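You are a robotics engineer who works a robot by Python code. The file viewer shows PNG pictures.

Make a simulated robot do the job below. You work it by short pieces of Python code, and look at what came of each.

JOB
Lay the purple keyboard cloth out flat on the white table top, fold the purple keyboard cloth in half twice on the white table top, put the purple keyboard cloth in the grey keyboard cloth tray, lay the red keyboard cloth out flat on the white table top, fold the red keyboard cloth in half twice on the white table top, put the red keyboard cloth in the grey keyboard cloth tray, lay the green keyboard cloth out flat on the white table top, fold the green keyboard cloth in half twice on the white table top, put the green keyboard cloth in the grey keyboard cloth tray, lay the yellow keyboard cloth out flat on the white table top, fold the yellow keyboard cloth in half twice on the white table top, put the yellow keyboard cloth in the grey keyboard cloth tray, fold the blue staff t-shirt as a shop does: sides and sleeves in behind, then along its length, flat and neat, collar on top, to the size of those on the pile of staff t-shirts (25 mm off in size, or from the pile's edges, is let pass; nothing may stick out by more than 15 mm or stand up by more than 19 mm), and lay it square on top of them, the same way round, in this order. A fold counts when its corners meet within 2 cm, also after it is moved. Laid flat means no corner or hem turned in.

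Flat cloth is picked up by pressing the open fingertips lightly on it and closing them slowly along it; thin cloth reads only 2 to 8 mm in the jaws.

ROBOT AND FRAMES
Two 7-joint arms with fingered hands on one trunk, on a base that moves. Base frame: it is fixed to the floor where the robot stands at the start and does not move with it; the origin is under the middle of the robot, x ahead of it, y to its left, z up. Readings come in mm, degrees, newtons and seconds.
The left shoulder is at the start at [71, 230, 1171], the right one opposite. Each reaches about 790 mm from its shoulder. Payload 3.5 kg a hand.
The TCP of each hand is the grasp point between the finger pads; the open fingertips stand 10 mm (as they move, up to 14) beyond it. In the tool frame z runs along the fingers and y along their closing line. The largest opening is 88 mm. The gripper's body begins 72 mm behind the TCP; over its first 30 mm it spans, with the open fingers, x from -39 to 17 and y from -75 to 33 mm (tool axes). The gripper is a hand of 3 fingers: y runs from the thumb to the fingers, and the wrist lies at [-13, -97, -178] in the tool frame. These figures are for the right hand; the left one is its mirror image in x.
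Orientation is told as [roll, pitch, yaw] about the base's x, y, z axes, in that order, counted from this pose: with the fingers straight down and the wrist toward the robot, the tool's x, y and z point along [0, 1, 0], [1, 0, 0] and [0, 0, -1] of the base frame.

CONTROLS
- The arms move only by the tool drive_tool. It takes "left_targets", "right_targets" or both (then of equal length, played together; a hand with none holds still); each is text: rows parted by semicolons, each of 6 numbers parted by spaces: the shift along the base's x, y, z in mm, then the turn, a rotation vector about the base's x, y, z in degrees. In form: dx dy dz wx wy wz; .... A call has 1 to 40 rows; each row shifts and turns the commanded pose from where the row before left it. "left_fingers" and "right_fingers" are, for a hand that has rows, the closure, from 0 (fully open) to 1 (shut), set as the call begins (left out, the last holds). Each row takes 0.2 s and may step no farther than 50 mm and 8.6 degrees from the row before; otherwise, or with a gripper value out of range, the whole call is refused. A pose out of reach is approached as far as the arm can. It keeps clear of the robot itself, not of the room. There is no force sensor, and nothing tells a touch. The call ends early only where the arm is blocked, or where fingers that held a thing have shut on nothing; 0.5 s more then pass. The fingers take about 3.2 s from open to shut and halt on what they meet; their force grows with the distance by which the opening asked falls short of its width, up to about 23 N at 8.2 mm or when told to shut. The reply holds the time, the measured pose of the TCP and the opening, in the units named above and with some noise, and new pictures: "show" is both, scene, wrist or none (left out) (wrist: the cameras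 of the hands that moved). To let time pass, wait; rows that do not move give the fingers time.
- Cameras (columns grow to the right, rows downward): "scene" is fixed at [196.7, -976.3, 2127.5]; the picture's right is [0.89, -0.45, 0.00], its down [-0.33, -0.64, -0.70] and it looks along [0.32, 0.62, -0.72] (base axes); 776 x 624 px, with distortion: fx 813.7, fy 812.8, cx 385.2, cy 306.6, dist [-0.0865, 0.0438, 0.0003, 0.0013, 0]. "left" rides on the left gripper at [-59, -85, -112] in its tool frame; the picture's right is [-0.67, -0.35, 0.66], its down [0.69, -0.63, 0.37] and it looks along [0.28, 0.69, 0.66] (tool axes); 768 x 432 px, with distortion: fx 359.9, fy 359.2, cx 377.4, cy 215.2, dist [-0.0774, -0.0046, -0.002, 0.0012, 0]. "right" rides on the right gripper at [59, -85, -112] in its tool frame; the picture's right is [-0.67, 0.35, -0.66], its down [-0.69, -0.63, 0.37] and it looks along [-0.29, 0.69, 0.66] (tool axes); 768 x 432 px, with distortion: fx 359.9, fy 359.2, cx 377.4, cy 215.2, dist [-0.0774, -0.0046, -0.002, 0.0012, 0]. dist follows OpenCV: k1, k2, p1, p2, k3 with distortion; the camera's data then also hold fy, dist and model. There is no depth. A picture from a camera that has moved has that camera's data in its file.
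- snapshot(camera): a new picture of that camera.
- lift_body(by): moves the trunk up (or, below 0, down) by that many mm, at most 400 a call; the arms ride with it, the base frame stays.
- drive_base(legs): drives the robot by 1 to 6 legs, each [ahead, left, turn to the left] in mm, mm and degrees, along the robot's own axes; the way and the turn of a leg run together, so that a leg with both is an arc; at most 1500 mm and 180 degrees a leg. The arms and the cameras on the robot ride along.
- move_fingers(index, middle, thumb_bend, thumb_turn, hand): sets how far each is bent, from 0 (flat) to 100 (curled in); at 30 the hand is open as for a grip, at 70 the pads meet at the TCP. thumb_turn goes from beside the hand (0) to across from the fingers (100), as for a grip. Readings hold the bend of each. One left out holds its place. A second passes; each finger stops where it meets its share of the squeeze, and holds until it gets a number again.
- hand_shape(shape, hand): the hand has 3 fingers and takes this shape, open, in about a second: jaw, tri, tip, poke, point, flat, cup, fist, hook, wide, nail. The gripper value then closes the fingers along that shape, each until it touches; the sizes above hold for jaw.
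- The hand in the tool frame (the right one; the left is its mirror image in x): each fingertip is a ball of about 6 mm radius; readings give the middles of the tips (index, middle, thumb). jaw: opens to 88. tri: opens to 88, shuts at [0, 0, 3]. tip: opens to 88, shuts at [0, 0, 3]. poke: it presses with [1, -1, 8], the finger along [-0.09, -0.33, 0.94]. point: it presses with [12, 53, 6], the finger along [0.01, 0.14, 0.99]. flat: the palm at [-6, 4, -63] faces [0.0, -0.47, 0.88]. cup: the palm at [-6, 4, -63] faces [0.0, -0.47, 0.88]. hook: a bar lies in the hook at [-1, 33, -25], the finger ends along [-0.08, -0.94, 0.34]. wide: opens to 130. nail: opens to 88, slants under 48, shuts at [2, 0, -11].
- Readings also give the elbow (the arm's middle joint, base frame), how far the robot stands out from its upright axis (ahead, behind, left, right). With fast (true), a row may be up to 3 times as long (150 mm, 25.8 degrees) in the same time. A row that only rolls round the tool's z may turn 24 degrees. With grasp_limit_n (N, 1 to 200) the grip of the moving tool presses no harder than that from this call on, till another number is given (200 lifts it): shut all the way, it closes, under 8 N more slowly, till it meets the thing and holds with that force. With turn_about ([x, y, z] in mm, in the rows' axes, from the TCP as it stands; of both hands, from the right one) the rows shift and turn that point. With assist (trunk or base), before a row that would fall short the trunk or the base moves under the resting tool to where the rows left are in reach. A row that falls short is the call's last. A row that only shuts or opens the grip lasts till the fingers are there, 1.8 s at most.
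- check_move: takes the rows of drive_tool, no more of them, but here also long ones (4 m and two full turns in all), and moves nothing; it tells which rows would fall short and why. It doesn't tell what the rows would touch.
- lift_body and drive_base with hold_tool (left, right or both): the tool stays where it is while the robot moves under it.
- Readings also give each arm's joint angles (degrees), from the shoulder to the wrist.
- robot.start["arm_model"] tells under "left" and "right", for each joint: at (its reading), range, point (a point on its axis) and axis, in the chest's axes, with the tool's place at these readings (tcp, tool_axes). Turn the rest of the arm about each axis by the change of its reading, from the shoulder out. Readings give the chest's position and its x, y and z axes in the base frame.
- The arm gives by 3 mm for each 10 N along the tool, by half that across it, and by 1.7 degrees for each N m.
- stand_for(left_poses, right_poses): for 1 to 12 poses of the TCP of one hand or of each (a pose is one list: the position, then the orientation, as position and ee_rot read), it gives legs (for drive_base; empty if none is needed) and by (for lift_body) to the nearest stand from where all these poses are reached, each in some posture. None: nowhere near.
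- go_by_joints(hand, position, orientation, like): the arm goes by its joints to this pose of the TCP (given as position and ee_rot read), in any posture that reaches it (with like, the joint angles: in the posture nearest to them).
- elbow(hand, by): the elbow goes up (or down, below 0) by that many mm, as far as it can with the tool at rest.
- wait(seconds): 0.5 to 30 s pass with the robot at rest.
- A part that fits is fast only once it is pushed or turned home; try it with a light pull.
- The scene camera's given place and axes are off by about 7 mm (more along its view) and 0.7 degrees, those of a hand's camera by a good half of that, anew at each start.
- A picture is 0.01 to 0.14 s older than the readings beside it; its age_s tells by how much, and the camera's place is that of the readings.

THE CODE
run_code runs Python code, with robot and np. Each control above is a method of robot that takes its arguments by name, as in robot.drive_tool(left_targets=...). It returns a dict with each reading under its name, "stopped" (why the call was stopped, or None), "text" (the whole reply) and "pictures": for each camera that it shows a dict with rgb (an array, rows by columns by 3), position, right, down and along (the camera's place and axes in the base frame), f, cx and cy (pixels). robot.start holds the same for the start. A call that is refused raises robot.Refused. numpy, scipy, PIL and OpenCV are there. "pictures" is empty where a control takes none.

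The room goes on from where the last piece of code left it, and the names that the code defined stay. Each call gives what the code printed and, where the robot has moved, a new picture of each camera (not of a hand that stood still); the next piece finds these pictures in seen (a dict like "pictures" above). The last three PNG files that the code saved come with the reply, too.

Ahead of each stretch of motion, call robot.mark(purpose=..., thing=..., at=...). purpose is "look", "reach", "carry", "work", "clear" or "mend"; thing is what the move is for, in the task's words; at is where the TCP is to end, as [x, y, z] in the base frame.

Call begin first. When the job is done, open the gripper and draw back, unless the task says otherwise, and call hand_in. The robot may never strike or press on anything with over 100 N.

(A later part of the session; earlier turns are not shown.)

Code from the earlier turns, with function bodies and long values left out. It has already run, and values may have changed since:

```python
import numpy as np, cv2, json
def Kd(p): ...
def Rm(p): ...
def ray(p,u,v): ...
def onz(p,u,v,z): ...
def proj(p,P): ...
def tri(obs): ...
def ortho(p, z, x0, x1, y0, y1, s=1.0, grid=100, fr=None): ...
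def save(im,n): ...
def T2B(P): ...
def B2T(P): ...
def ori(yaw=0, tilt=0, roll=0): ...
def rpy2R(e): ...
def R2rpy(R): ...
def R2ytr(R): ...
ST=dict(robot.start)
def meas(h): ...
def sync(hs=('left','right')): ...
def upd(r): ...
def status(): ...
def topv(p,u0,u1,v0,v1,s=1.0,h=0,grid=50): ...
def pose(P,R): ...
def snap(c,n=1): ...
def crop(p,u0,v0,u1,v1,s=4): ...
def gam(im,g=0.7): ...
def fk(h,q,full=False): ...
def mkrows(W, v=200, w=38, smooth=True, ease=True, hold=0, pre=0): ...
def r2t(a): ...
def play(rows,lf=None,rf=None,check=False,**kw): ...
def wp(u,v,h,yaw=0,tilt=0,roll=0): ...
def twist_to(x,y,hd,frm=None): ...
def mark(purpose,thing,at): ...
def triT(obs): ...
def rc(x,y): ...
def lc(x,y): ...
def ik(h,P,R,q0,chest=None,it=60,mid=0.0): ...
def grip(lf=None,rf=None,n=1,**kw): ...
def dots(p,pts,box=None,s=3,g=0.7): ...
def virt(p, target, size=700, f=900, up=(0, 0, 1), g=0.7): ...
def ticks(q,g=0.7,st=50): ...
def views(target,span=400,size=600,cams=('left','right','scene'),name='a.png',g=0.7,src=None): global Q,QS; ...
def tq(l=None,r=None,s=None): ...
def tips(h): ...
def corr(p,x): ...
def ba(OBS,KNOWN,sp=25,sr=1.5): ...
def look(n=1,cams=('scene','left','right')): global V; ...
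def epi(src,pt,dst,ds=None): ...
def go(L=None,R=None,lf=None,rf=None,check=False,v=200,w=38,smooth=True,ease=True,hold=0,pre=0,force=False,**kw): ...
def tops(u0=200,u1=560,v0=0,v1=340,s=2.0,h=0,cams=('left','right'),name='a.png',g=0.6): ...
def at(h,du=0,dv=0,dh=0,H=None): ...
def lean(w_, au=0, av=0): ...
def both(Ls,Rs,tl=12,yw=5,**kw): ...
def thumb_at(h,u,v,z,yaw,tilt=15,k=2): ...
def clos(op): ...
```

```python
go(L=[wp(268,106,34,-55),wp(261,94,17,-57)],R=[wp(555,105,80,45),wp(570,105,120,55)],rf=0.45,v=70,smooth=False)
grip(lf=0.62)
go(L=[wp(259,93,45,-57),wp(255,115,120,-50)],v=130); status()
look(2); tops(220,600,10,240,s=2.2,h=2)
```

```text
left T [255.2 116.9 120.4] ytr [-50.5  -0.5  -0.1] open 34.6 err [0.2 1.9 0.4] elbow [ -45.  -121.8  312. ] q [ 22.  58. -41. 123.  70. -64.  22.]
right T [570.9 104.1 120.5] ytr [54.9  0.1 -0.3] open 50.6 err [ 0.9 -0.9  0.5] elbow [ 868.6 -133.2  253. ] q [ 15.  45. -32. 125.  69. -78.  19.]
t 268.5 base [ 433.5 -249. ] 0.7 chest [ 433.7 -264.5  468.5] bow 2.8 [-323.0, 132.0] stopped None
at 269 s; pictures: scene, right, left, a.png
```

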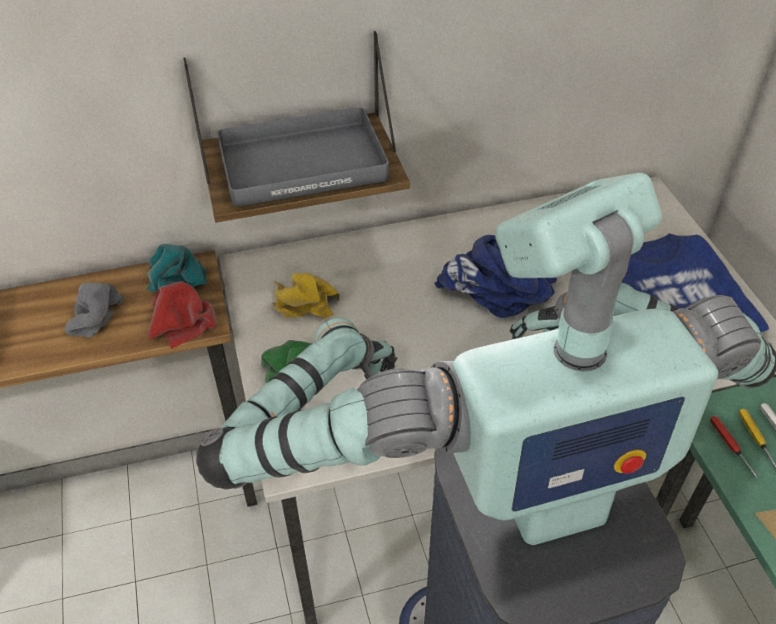

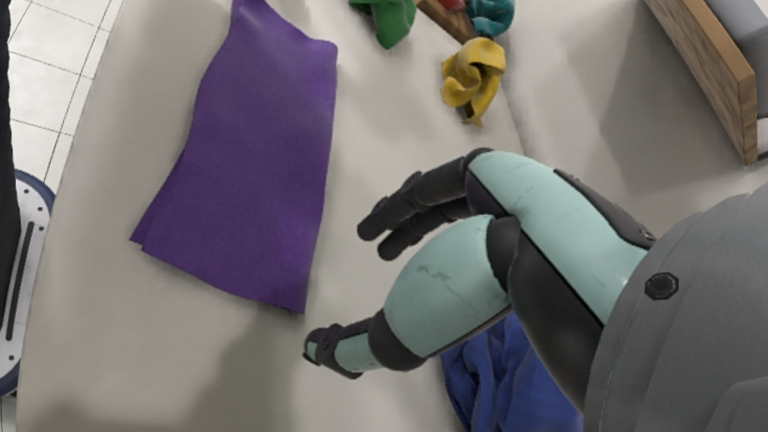

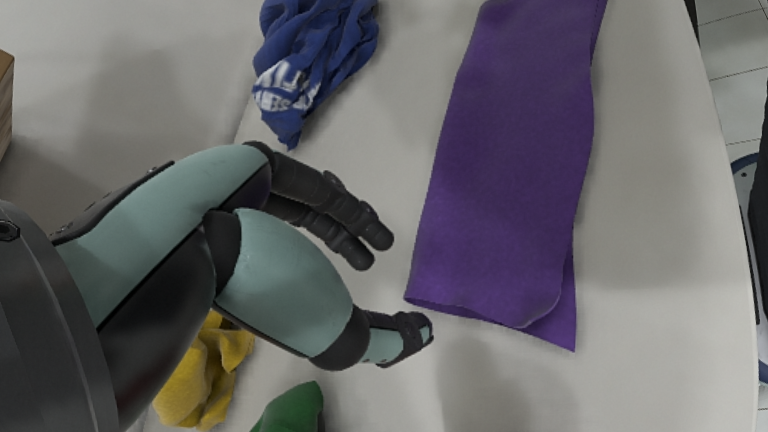

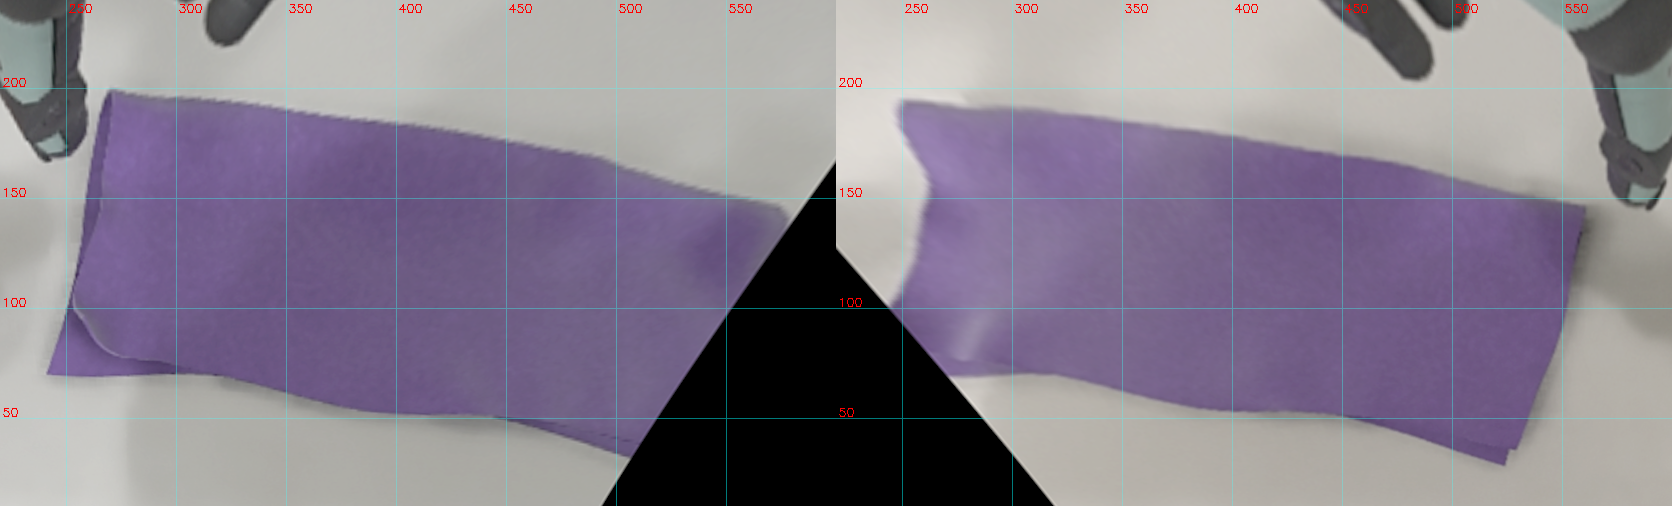

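```python
look(4); views((262,90,6),90,cams=('left','right'),size=700,g=0.5)
```

```text
at 269 s; pictures: a.png
```

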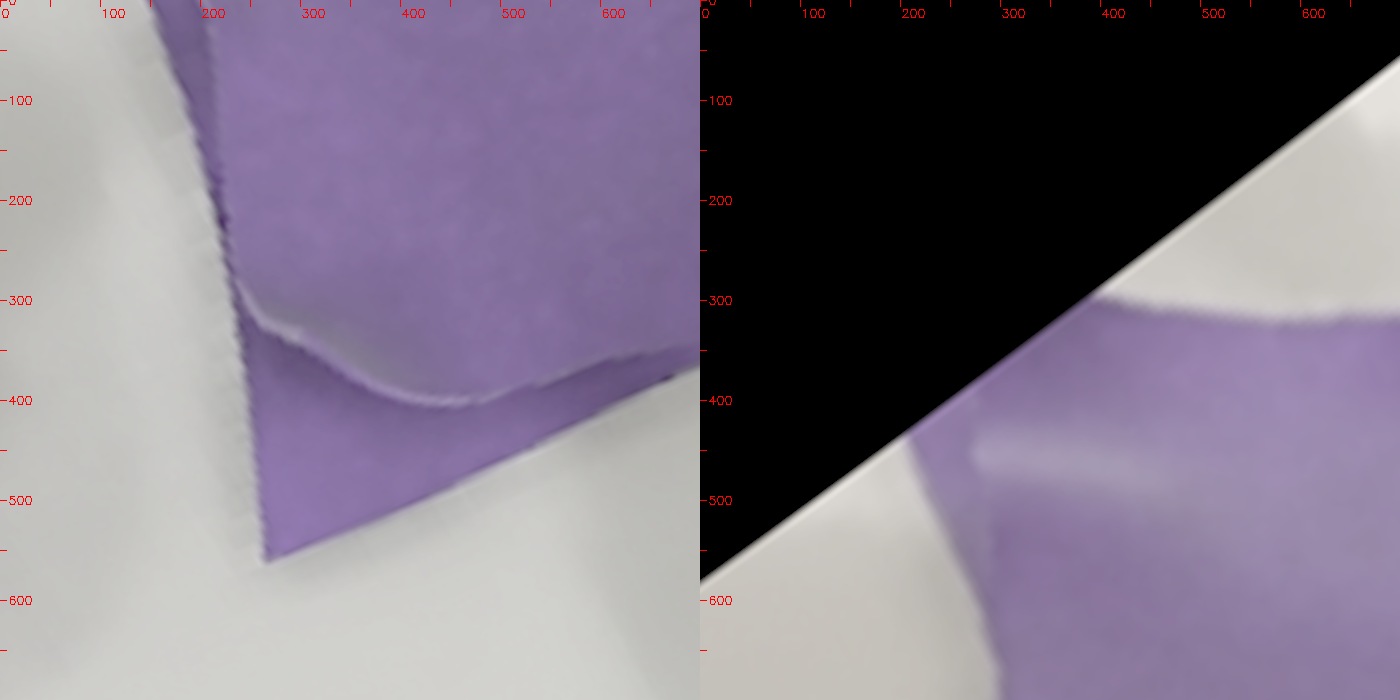

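```python
mark('mend','curled corner of the purple keyboard cloth',(265,92,14))
go(L=[thumb_at('left',274,101,45,-50),thumb_at('left',273,100,13,-50)],v=120)
go(L=[thumb_at('left',259,88,11,-50),thumb_at('left',254,84,7,-50)],v=40,smooth=False,hold=1)
go(L=[thumb_at('left',252,82,35,-50),wp(235,110,130,-55)],v=130); status()
look(3); views((262,90,6),90,cams=('left',),size=500,g=0.5,name='b.png'); tops(220,600,10,240,s=2.2,h=2)
```

```text
left T [235.5 111.1 130.4] ytr [-55.3   0.2  -0.1] open 34.6 err [0.5 1.1 0.4] elbow [ -65.  -123.9  346. ] q [ 24.  65. -43. 123.  76. -56.  13.]
right T [570.8 104.1 120.6] ytr [54.9  0.1 -0.3] open 50.6 err [ 0.8 -0.9  0.6] elbow [ 868.6 -133.2  253. ] q [ 15.  45. -32. 125.  69. -78.  19.]
t 274.8 base [ 433.5 -249. ] 0.7 chest [ 433.5 -264.5  468.1] bow 2.8 [-323.0, 132.0] stopped None
at 275 s; pictures: scene, left, b.png, a.png
```

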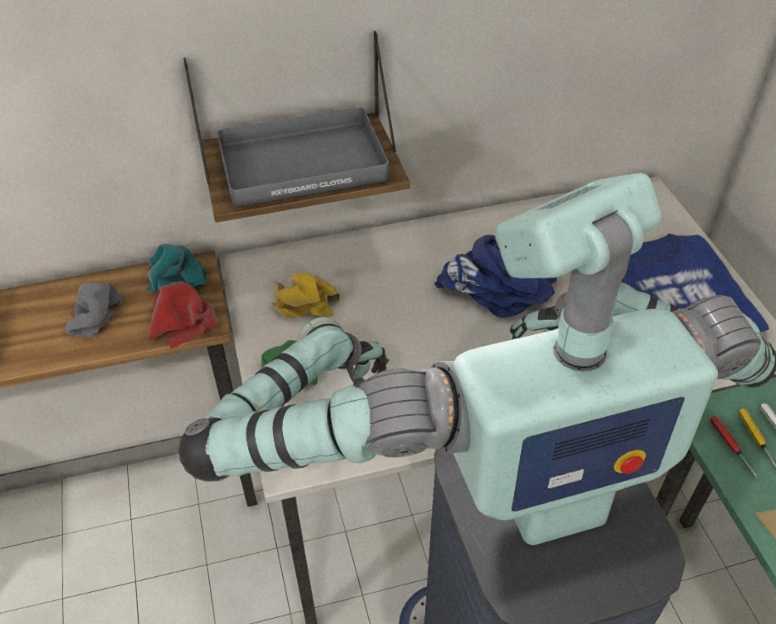

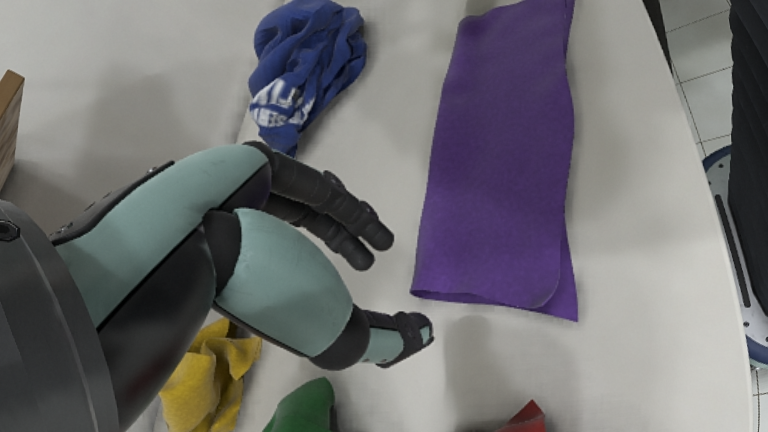

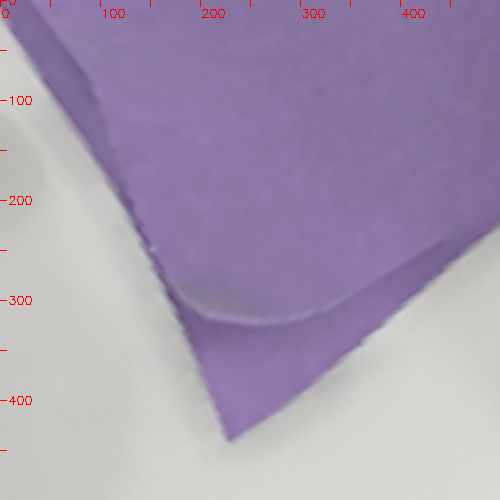

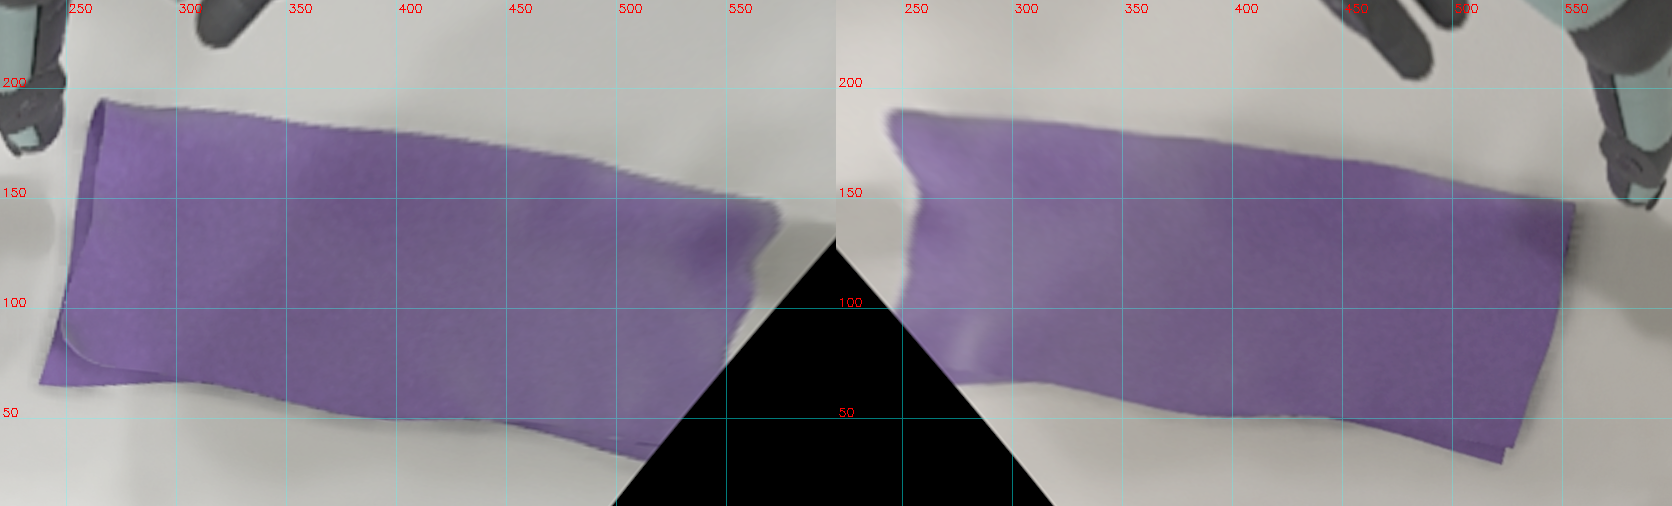

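```python
mark('reach','middle of the purple keyboard cloth',(395,105,10))
go(L=[wp(340,108,100,-85,1),wp(395,105,40,-98,1.2),wp(395,105,9.5,-98,1.2)],R=[wp(590,105,130,55),wp(610,105,140,55),wp(620,105,145,55)],lf=clos(48),v=150); print(tips('left'))
mark('work','purple keyboard cloth, second fold',(330,135,18))
grip(lf=1); print(tips('left'),ST['left_opening'])
go(L=[wp(400,110,80,-98),wp(440,125,180,-95)],v=120,hold=1); status()
look(2); views((440,125,110),260,cams=('left','right'),size=700,g=0.5)
```

```text
[[425.4  96.8   8.2]
 [427.  110.4   7.9]
 [366.  110.1   9. ]]
[[395.7 101.3   8.5]
 [399.7 113.8   8.5]
 [384.6 108.5   9.1]] 0.0
left T [439.9 126.1 180.2] ytr [-95.   -0.1  -0.1] open 0.0 err [-0.1  1.1  0.2] elbow [ 79.9  33.  340. ] q [ 56.  36. -59. 105. 100. -74.  -5.]
right T [621.  104.8 145.5] ytr [55.4  0.2 -0.1] open 50.6 err [ 1.  -0.2  0.5] elbow [ 905.2 -147.   286. ] q [ 12.  54. -25. 127.  79. -76.  14.]
t 283.6 base [ 433.5 -249. ] 0.7 chest [ 434.7 -263.8  467.6] bow 2.8 [-323.0, 132.0] stopped None
at 285 s; pictures: scene, right, left, a.png
```

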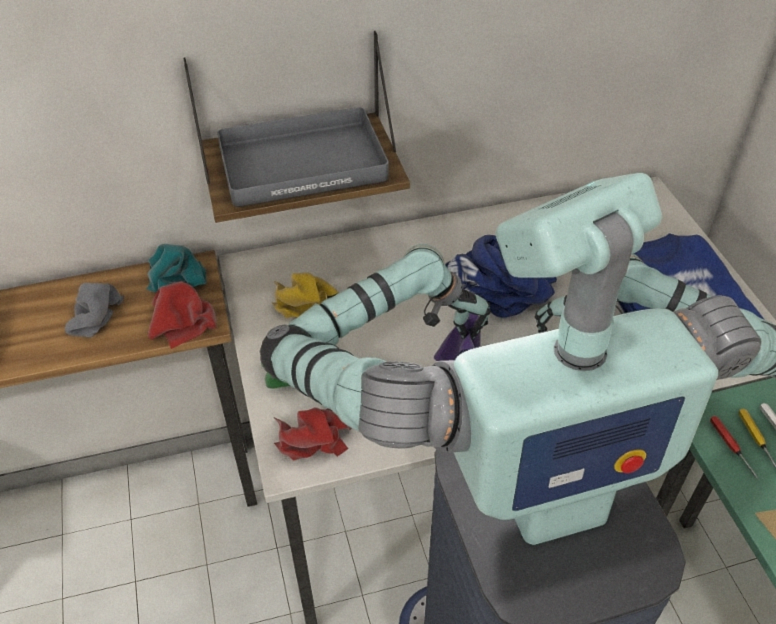

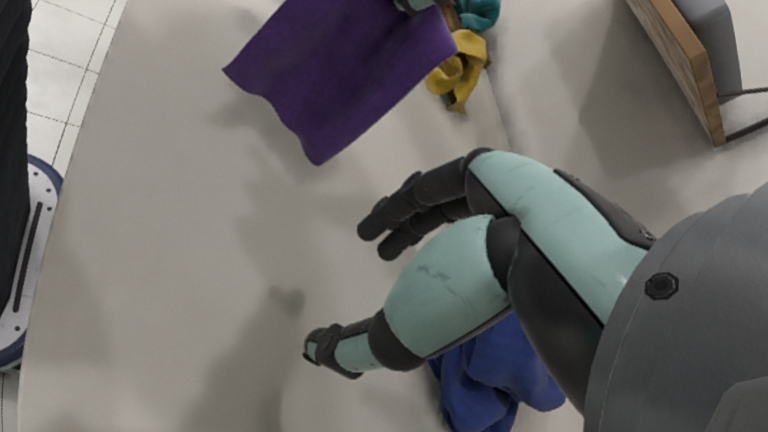

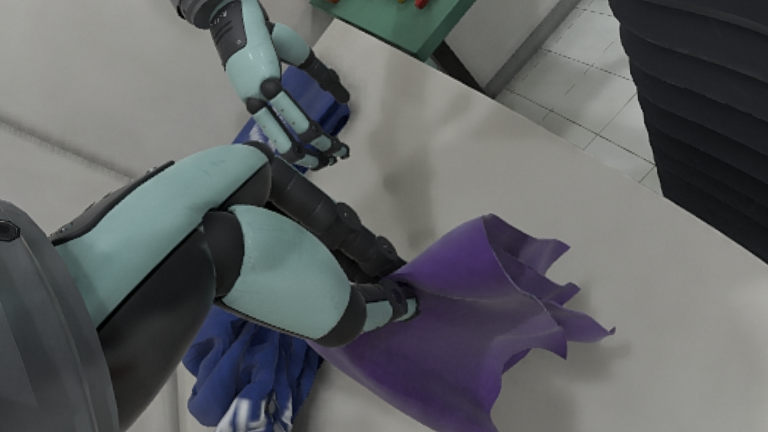

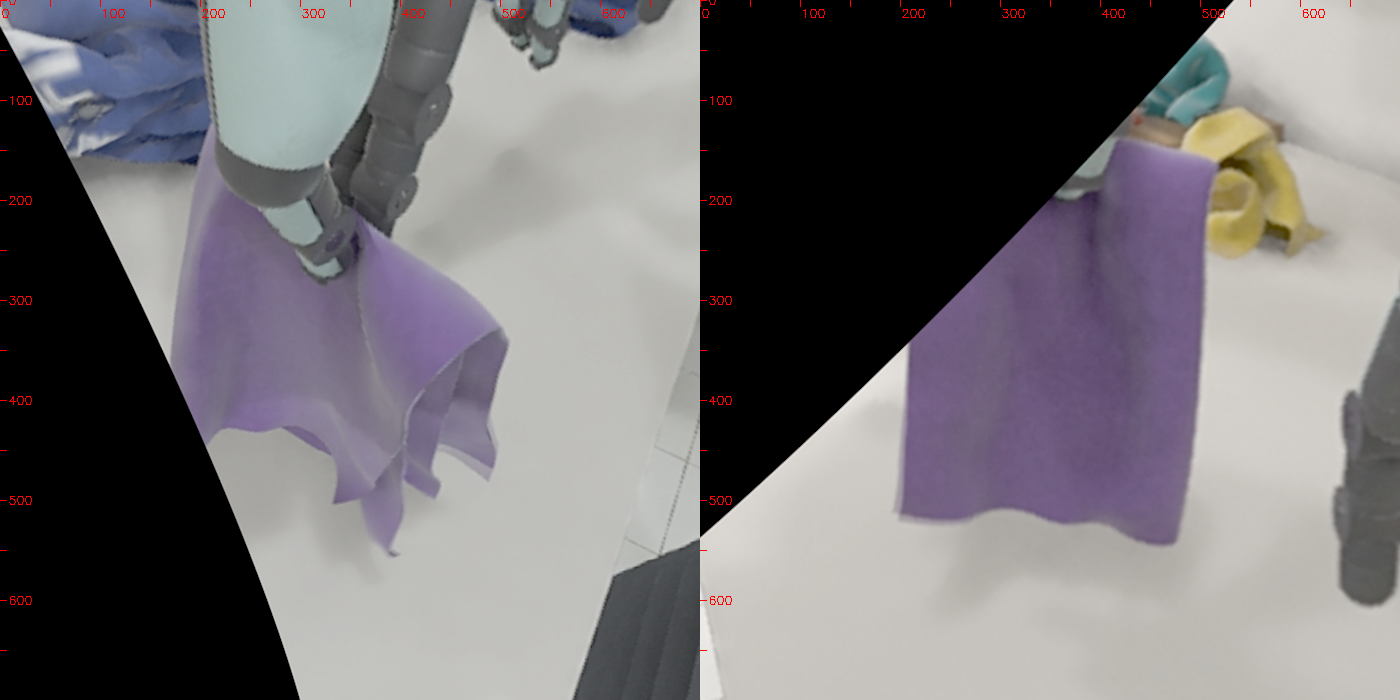

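```python
go(L=[wp(432,128,150,-92,3),wp(385,132,92,-90,10),wp(330,135,40,-90,18),wp(300,135,22,-90,20)],v=110)
look(1); views((340,135,20),220,cams=('left','right'),size=600,g=0.5,name='b.png')
grip(lf=0.6)
mark('clear','purple keyboard cloth',(270,125,130))
go(L=[wp(290,135,55,-88,15),wp(270,125,130,-60,0)],R=[wp(590,110,140,55),wp(550,115,135,55)],v=140); status()
look(2); tops(250,490,30,240,s=3.5,h=5)
```

```text
left T [270.5 125.9 130.3] ytr [-60.3  -0.   -0.3] open 35.0 err [0.5 0.9 0.3] elbow [-44.3 -91.  333. ] q [ 31.  60. -47. 120.  79. -60.  11.]
right T [551.4 113.9 134.9] ytr [55.4  0.2 -0.2] open 50.6 err [ 1.4 -1.1 -0.1] elbow [ 856.7 -110.1  252. ] q [ 19.  42. -34. 125.  70. -82.  23.]
t 292.6 base [ 433.5 -249. ] 0.7 chest [ 433.7 -264.2  467.5] bow 2.8 [-323.0, 132.0] stopped None
at 293 s; pictures: scene, right, left, b.png, a.png
```

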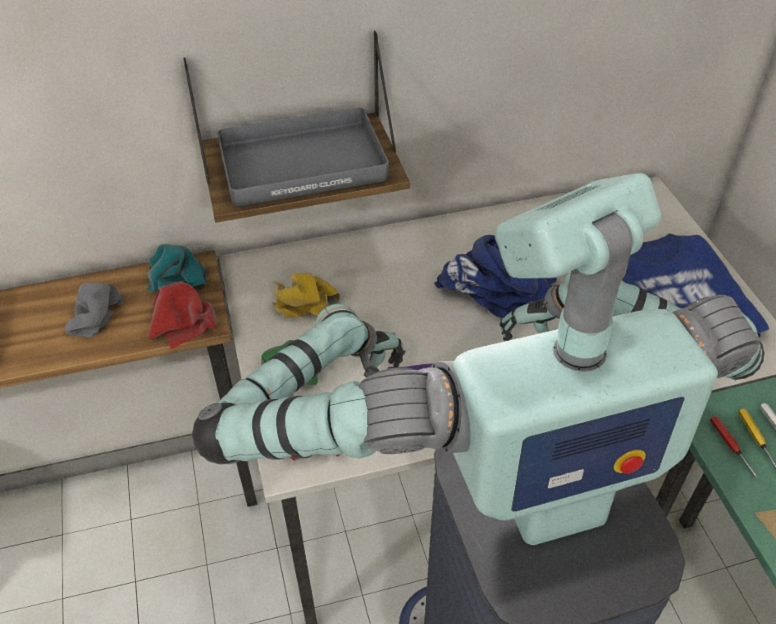

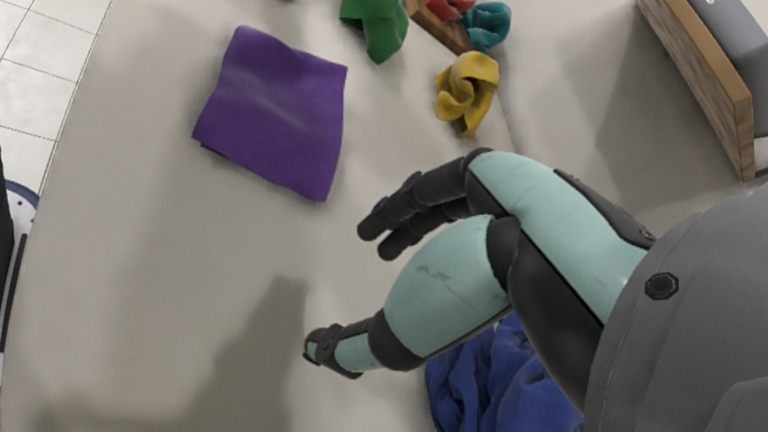

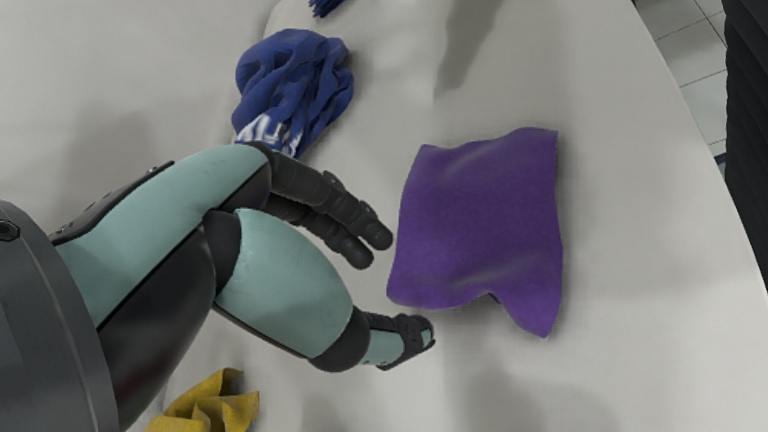

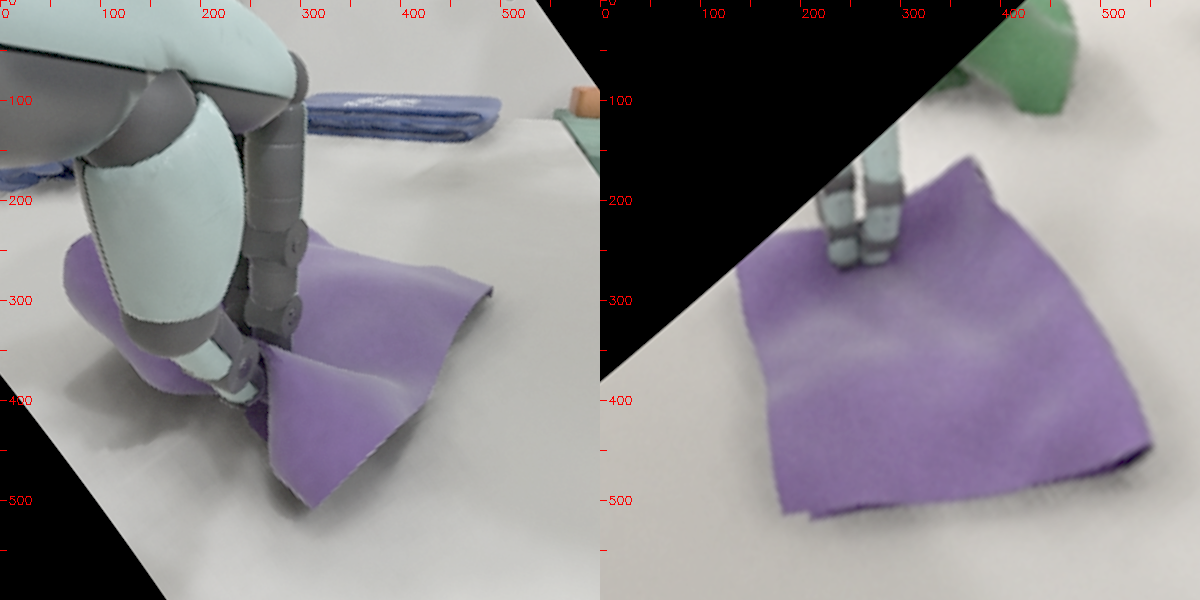

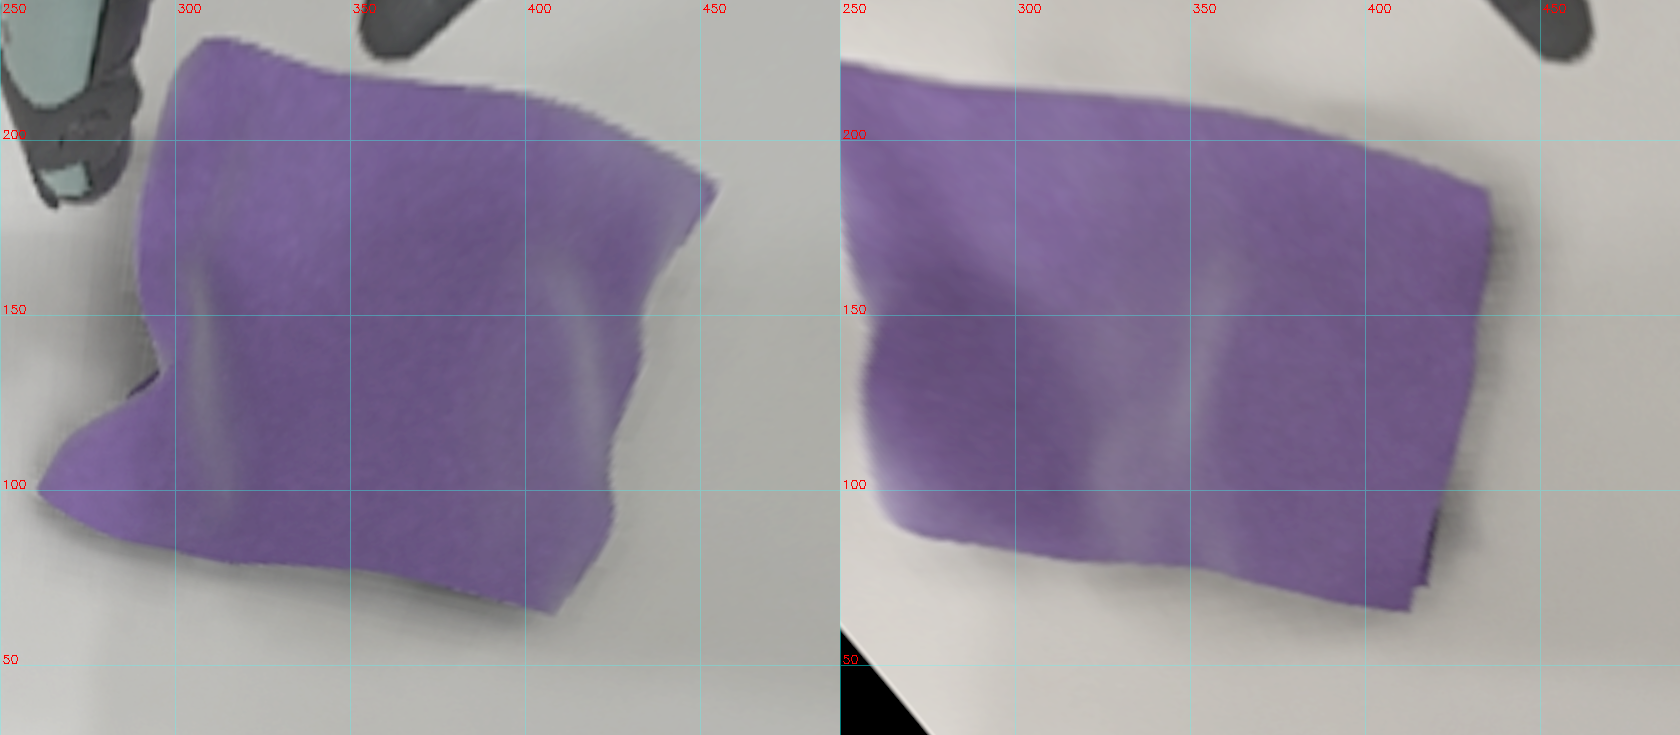

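```python
look(6); views((400,85,5),130,cams=('left','right'),size=800,g=0.45)
```

```text
at 293 s; pictures: a.png
```

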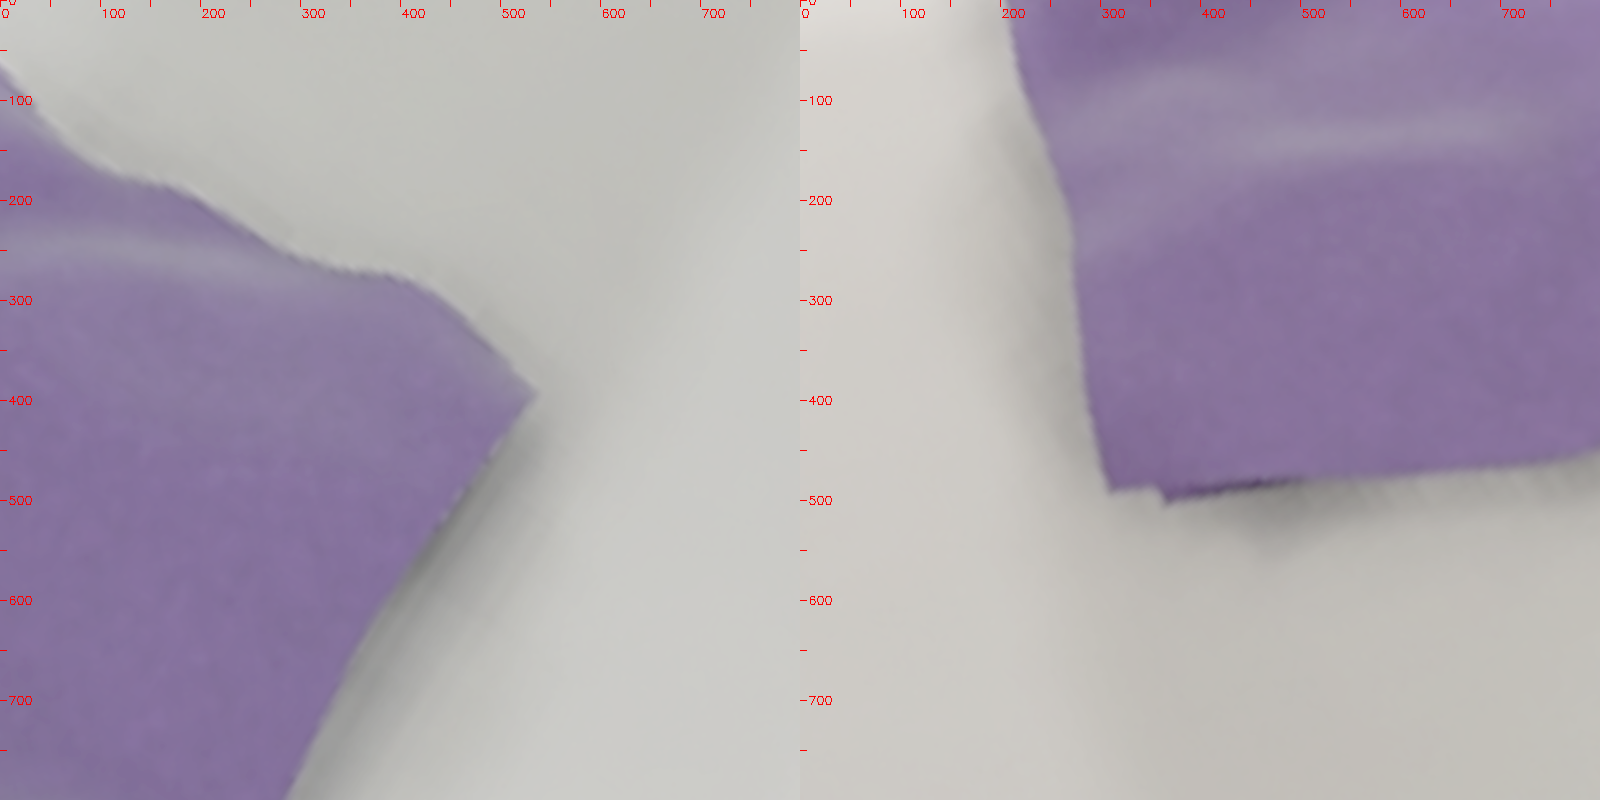

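```python
mark('look','corners of the purple keyboard cloth',(480,70,24))
go(R=[wp(510,85,70,55,20),wp(480,72,24,55,35)],v=130); status()
look(3); views((395,90,8),170,cams=('right',),size=1000,g=0.45)
```

```text
left T [270.9 125.2 130.9] ytr [-60.4  -0.   -0.2] open 35.0 err [0.9 0.2 0.9] elbow [-43.6 -89.8 333. ] q [ 31.  60. -47. 119.  79. -60.  11.]
right T [482.3  70.4  25.4] ytr [55.2 35.  -0.5] open 47.7 err [ 2.3 -1.6  1.4] elbow [ 845.6 -194.2  219. ] q [  4.  39. -52. 105.  58.  -3. -32.]
t 294.5 base [ 433.5 -249. ] 0.7 chest [ 433.8 -265.7  467.6] bow 2.8 [-323.0, 132.0] stopped None
at 295 s; pictures: scene, right, a.png
```

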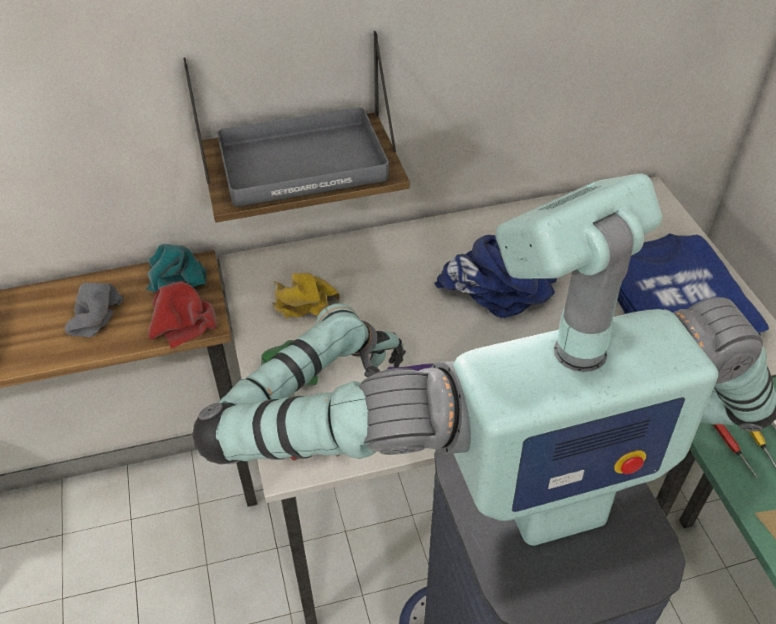

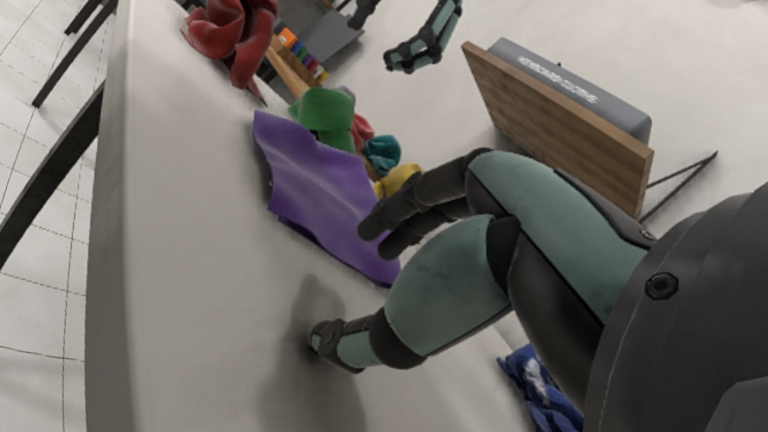

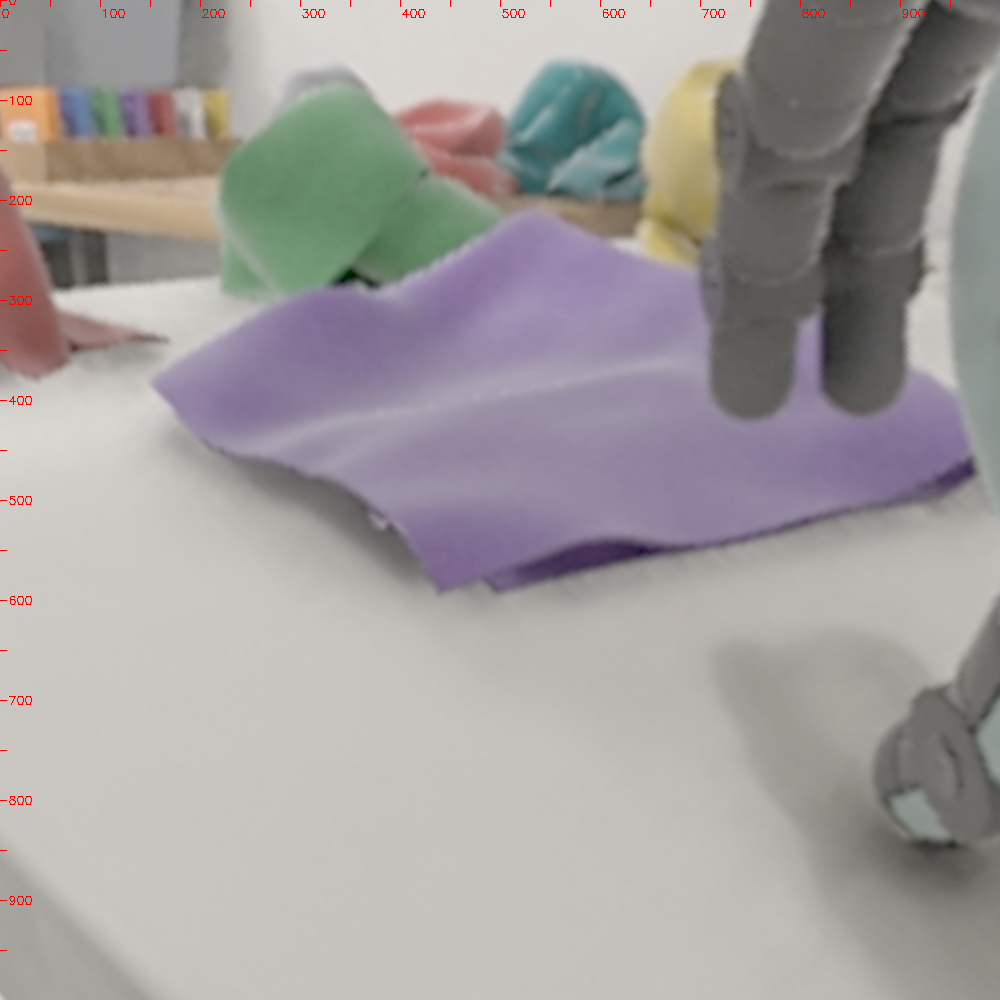

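```python
status()
import inspect
look(3)
views((350,130,10),260,name='a.png')
```

```text
left T [270.9 125.2 130.9] ytr [-60.4  -0.   -0.2] open 35.0 err [0.9 0.2 0.9] elbow [-43.6 -89.8 333. ] q [ 31.  60. -47. 119.  79. -60.  11.]
right T [482.3  70.4  25.4] ytr [55.2 35.  -0.5] open 47.7 err [ 2.3 -1.6  1.4] elbow [ 845.6 -194.2  219. ] q [  4.  39. -52. 105.  58.  -3. -32.]
t 294.5 base [ 433.5 -249. ] 0.7 chest [ 433.8 -265.7  467.6] bow 2.8 [-323.0, 132.0] stopped None
at 295 s; pictures: a.png
```

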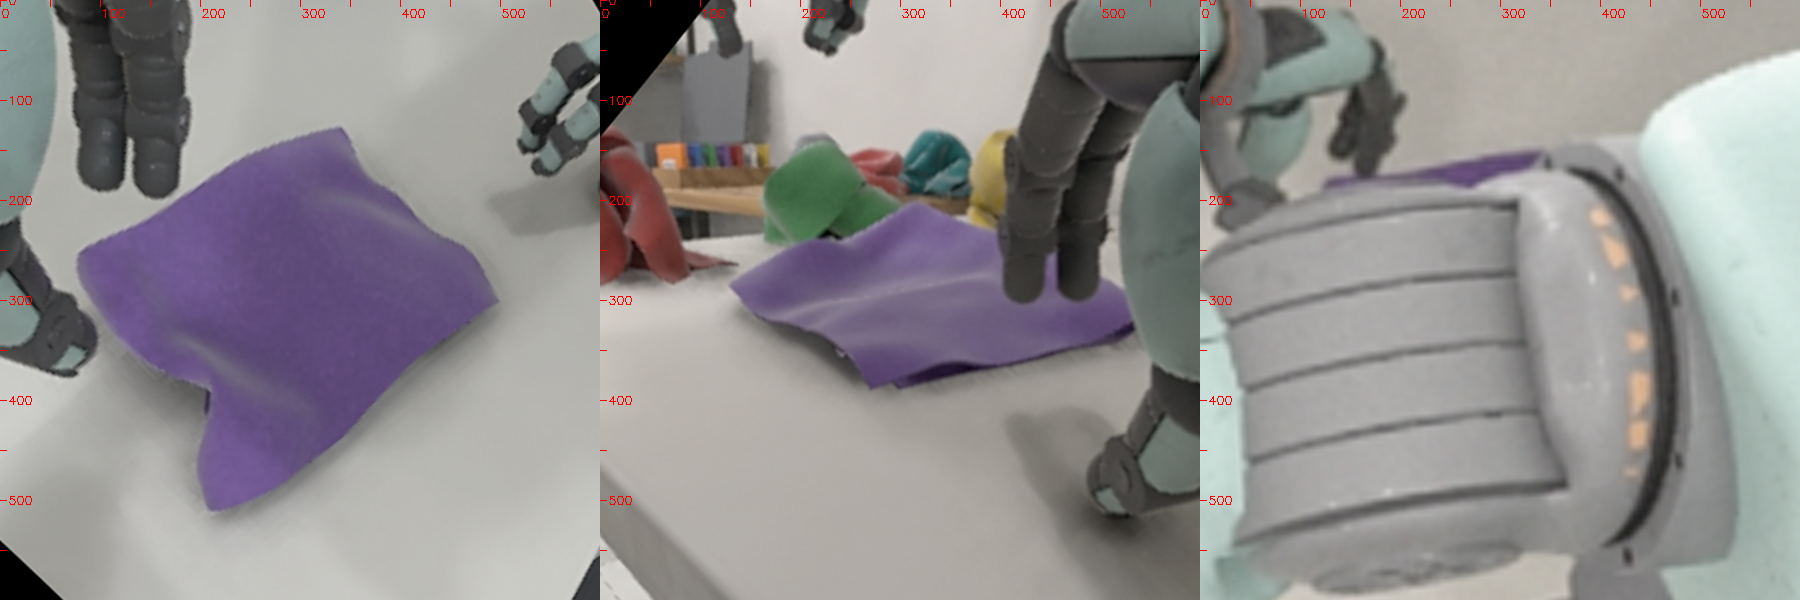

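```python
look(6)
views((390,90,8),130,size=900,cams=('right',),name='a.png',g=0.5)
views((350,140,8),260,size=900,cams=('left',),name='b.png',g=0.5)
tops(200,500,0,300,s=3,h=10,cams=('left',),name='c.png')
```

```text
at 295 s; pictures: a.png, b.png, c.png
```

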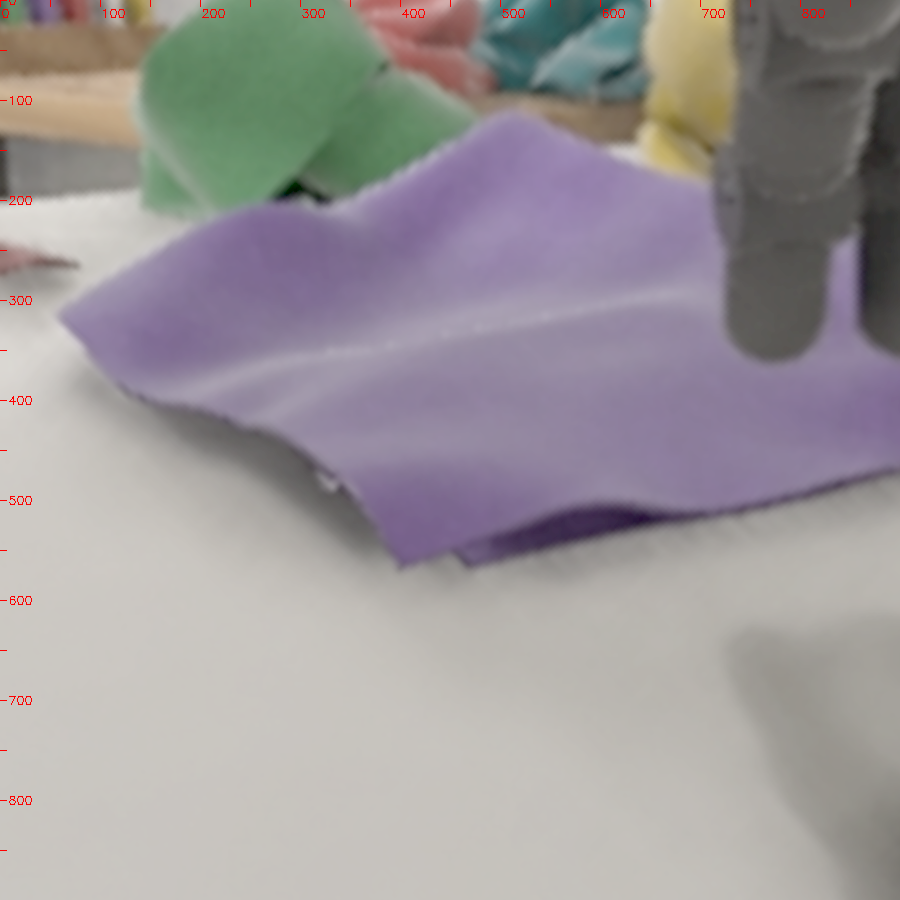

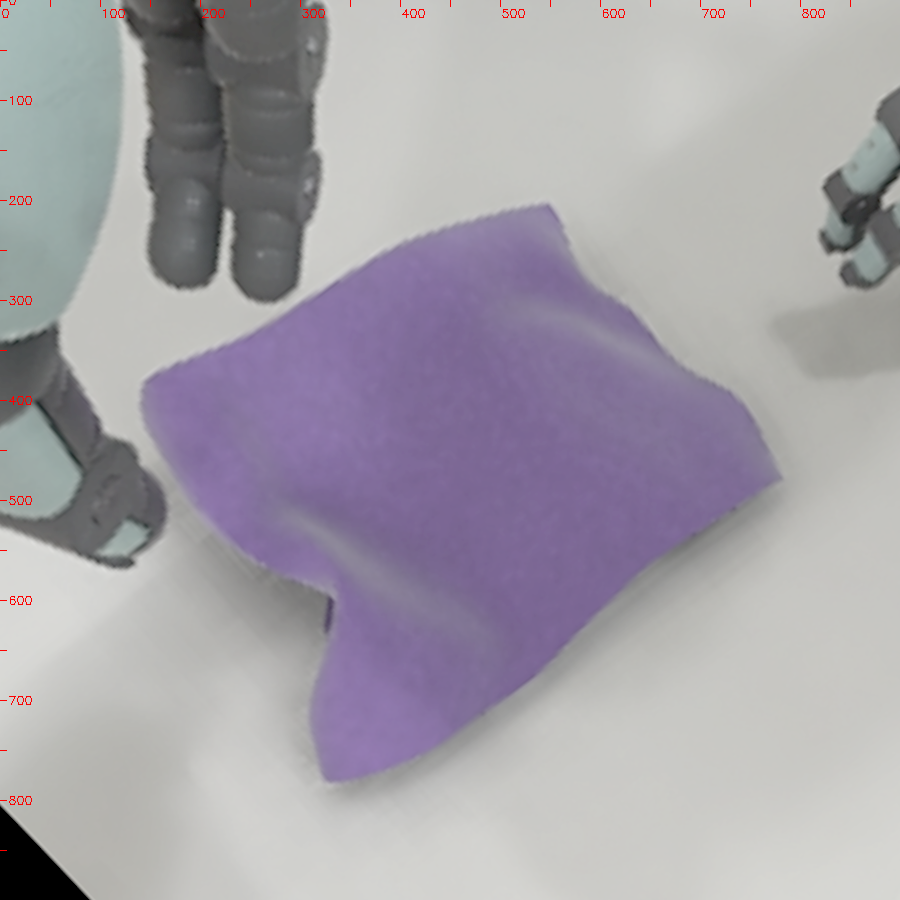

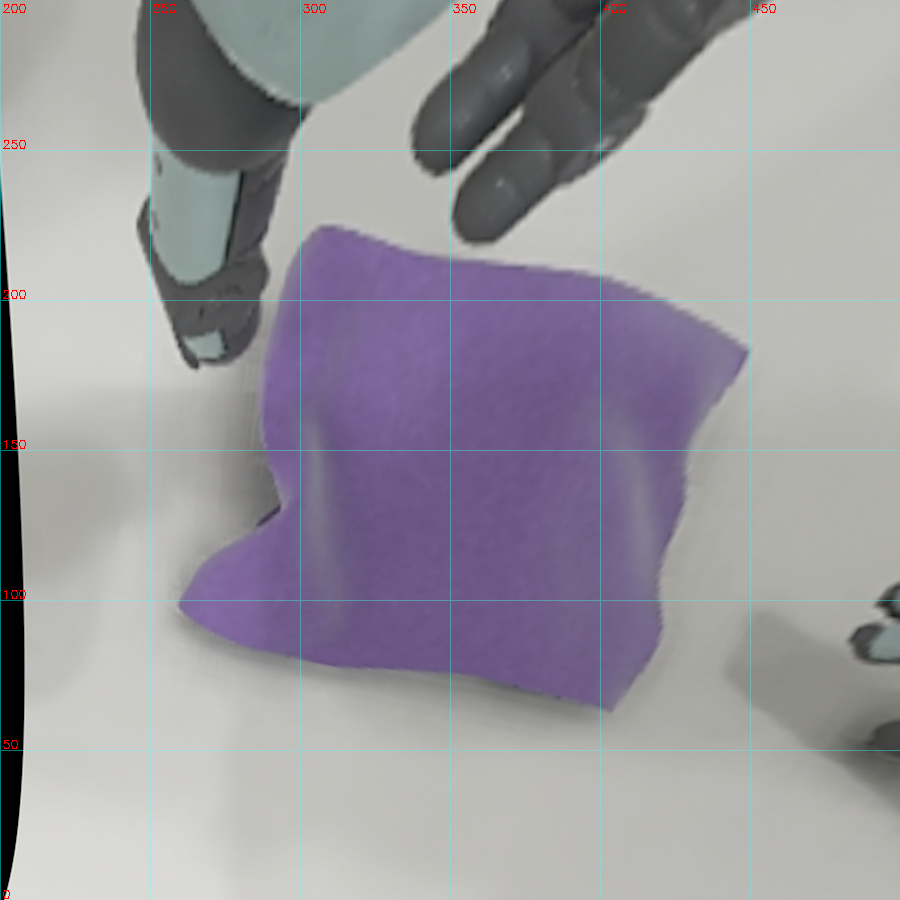

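```python
import time
views((350,130,10),260,cams=('left','right'),name='a.png')
for nm,l,r in [('near-left tip',(215,508),(131,287)),('notch',(208,386),(240,238)),('far-left',(82,252),(315,202)),('near-right',(499,300),(270,388)),('far-right',(343,128),(540,322))]:
    print(nm, tq(l=l,r=r))
```

```text
near-left tip (array([261.2,  97. ,   7.3]), [0.8, 0.8])
notch (array([294. , 131.6,  28.1]), [7.6, 7.6])
far-left (array([294.1, 191.8,  47.3]), [1.1, 1.1])
near-right (array([410.4,  64.1,   1.9]), [0.1, 0.1])
far-right (array([440.7, 174.8,  13.3]), [4.8, 4.8])
at 295 s; pictures: a.png
```

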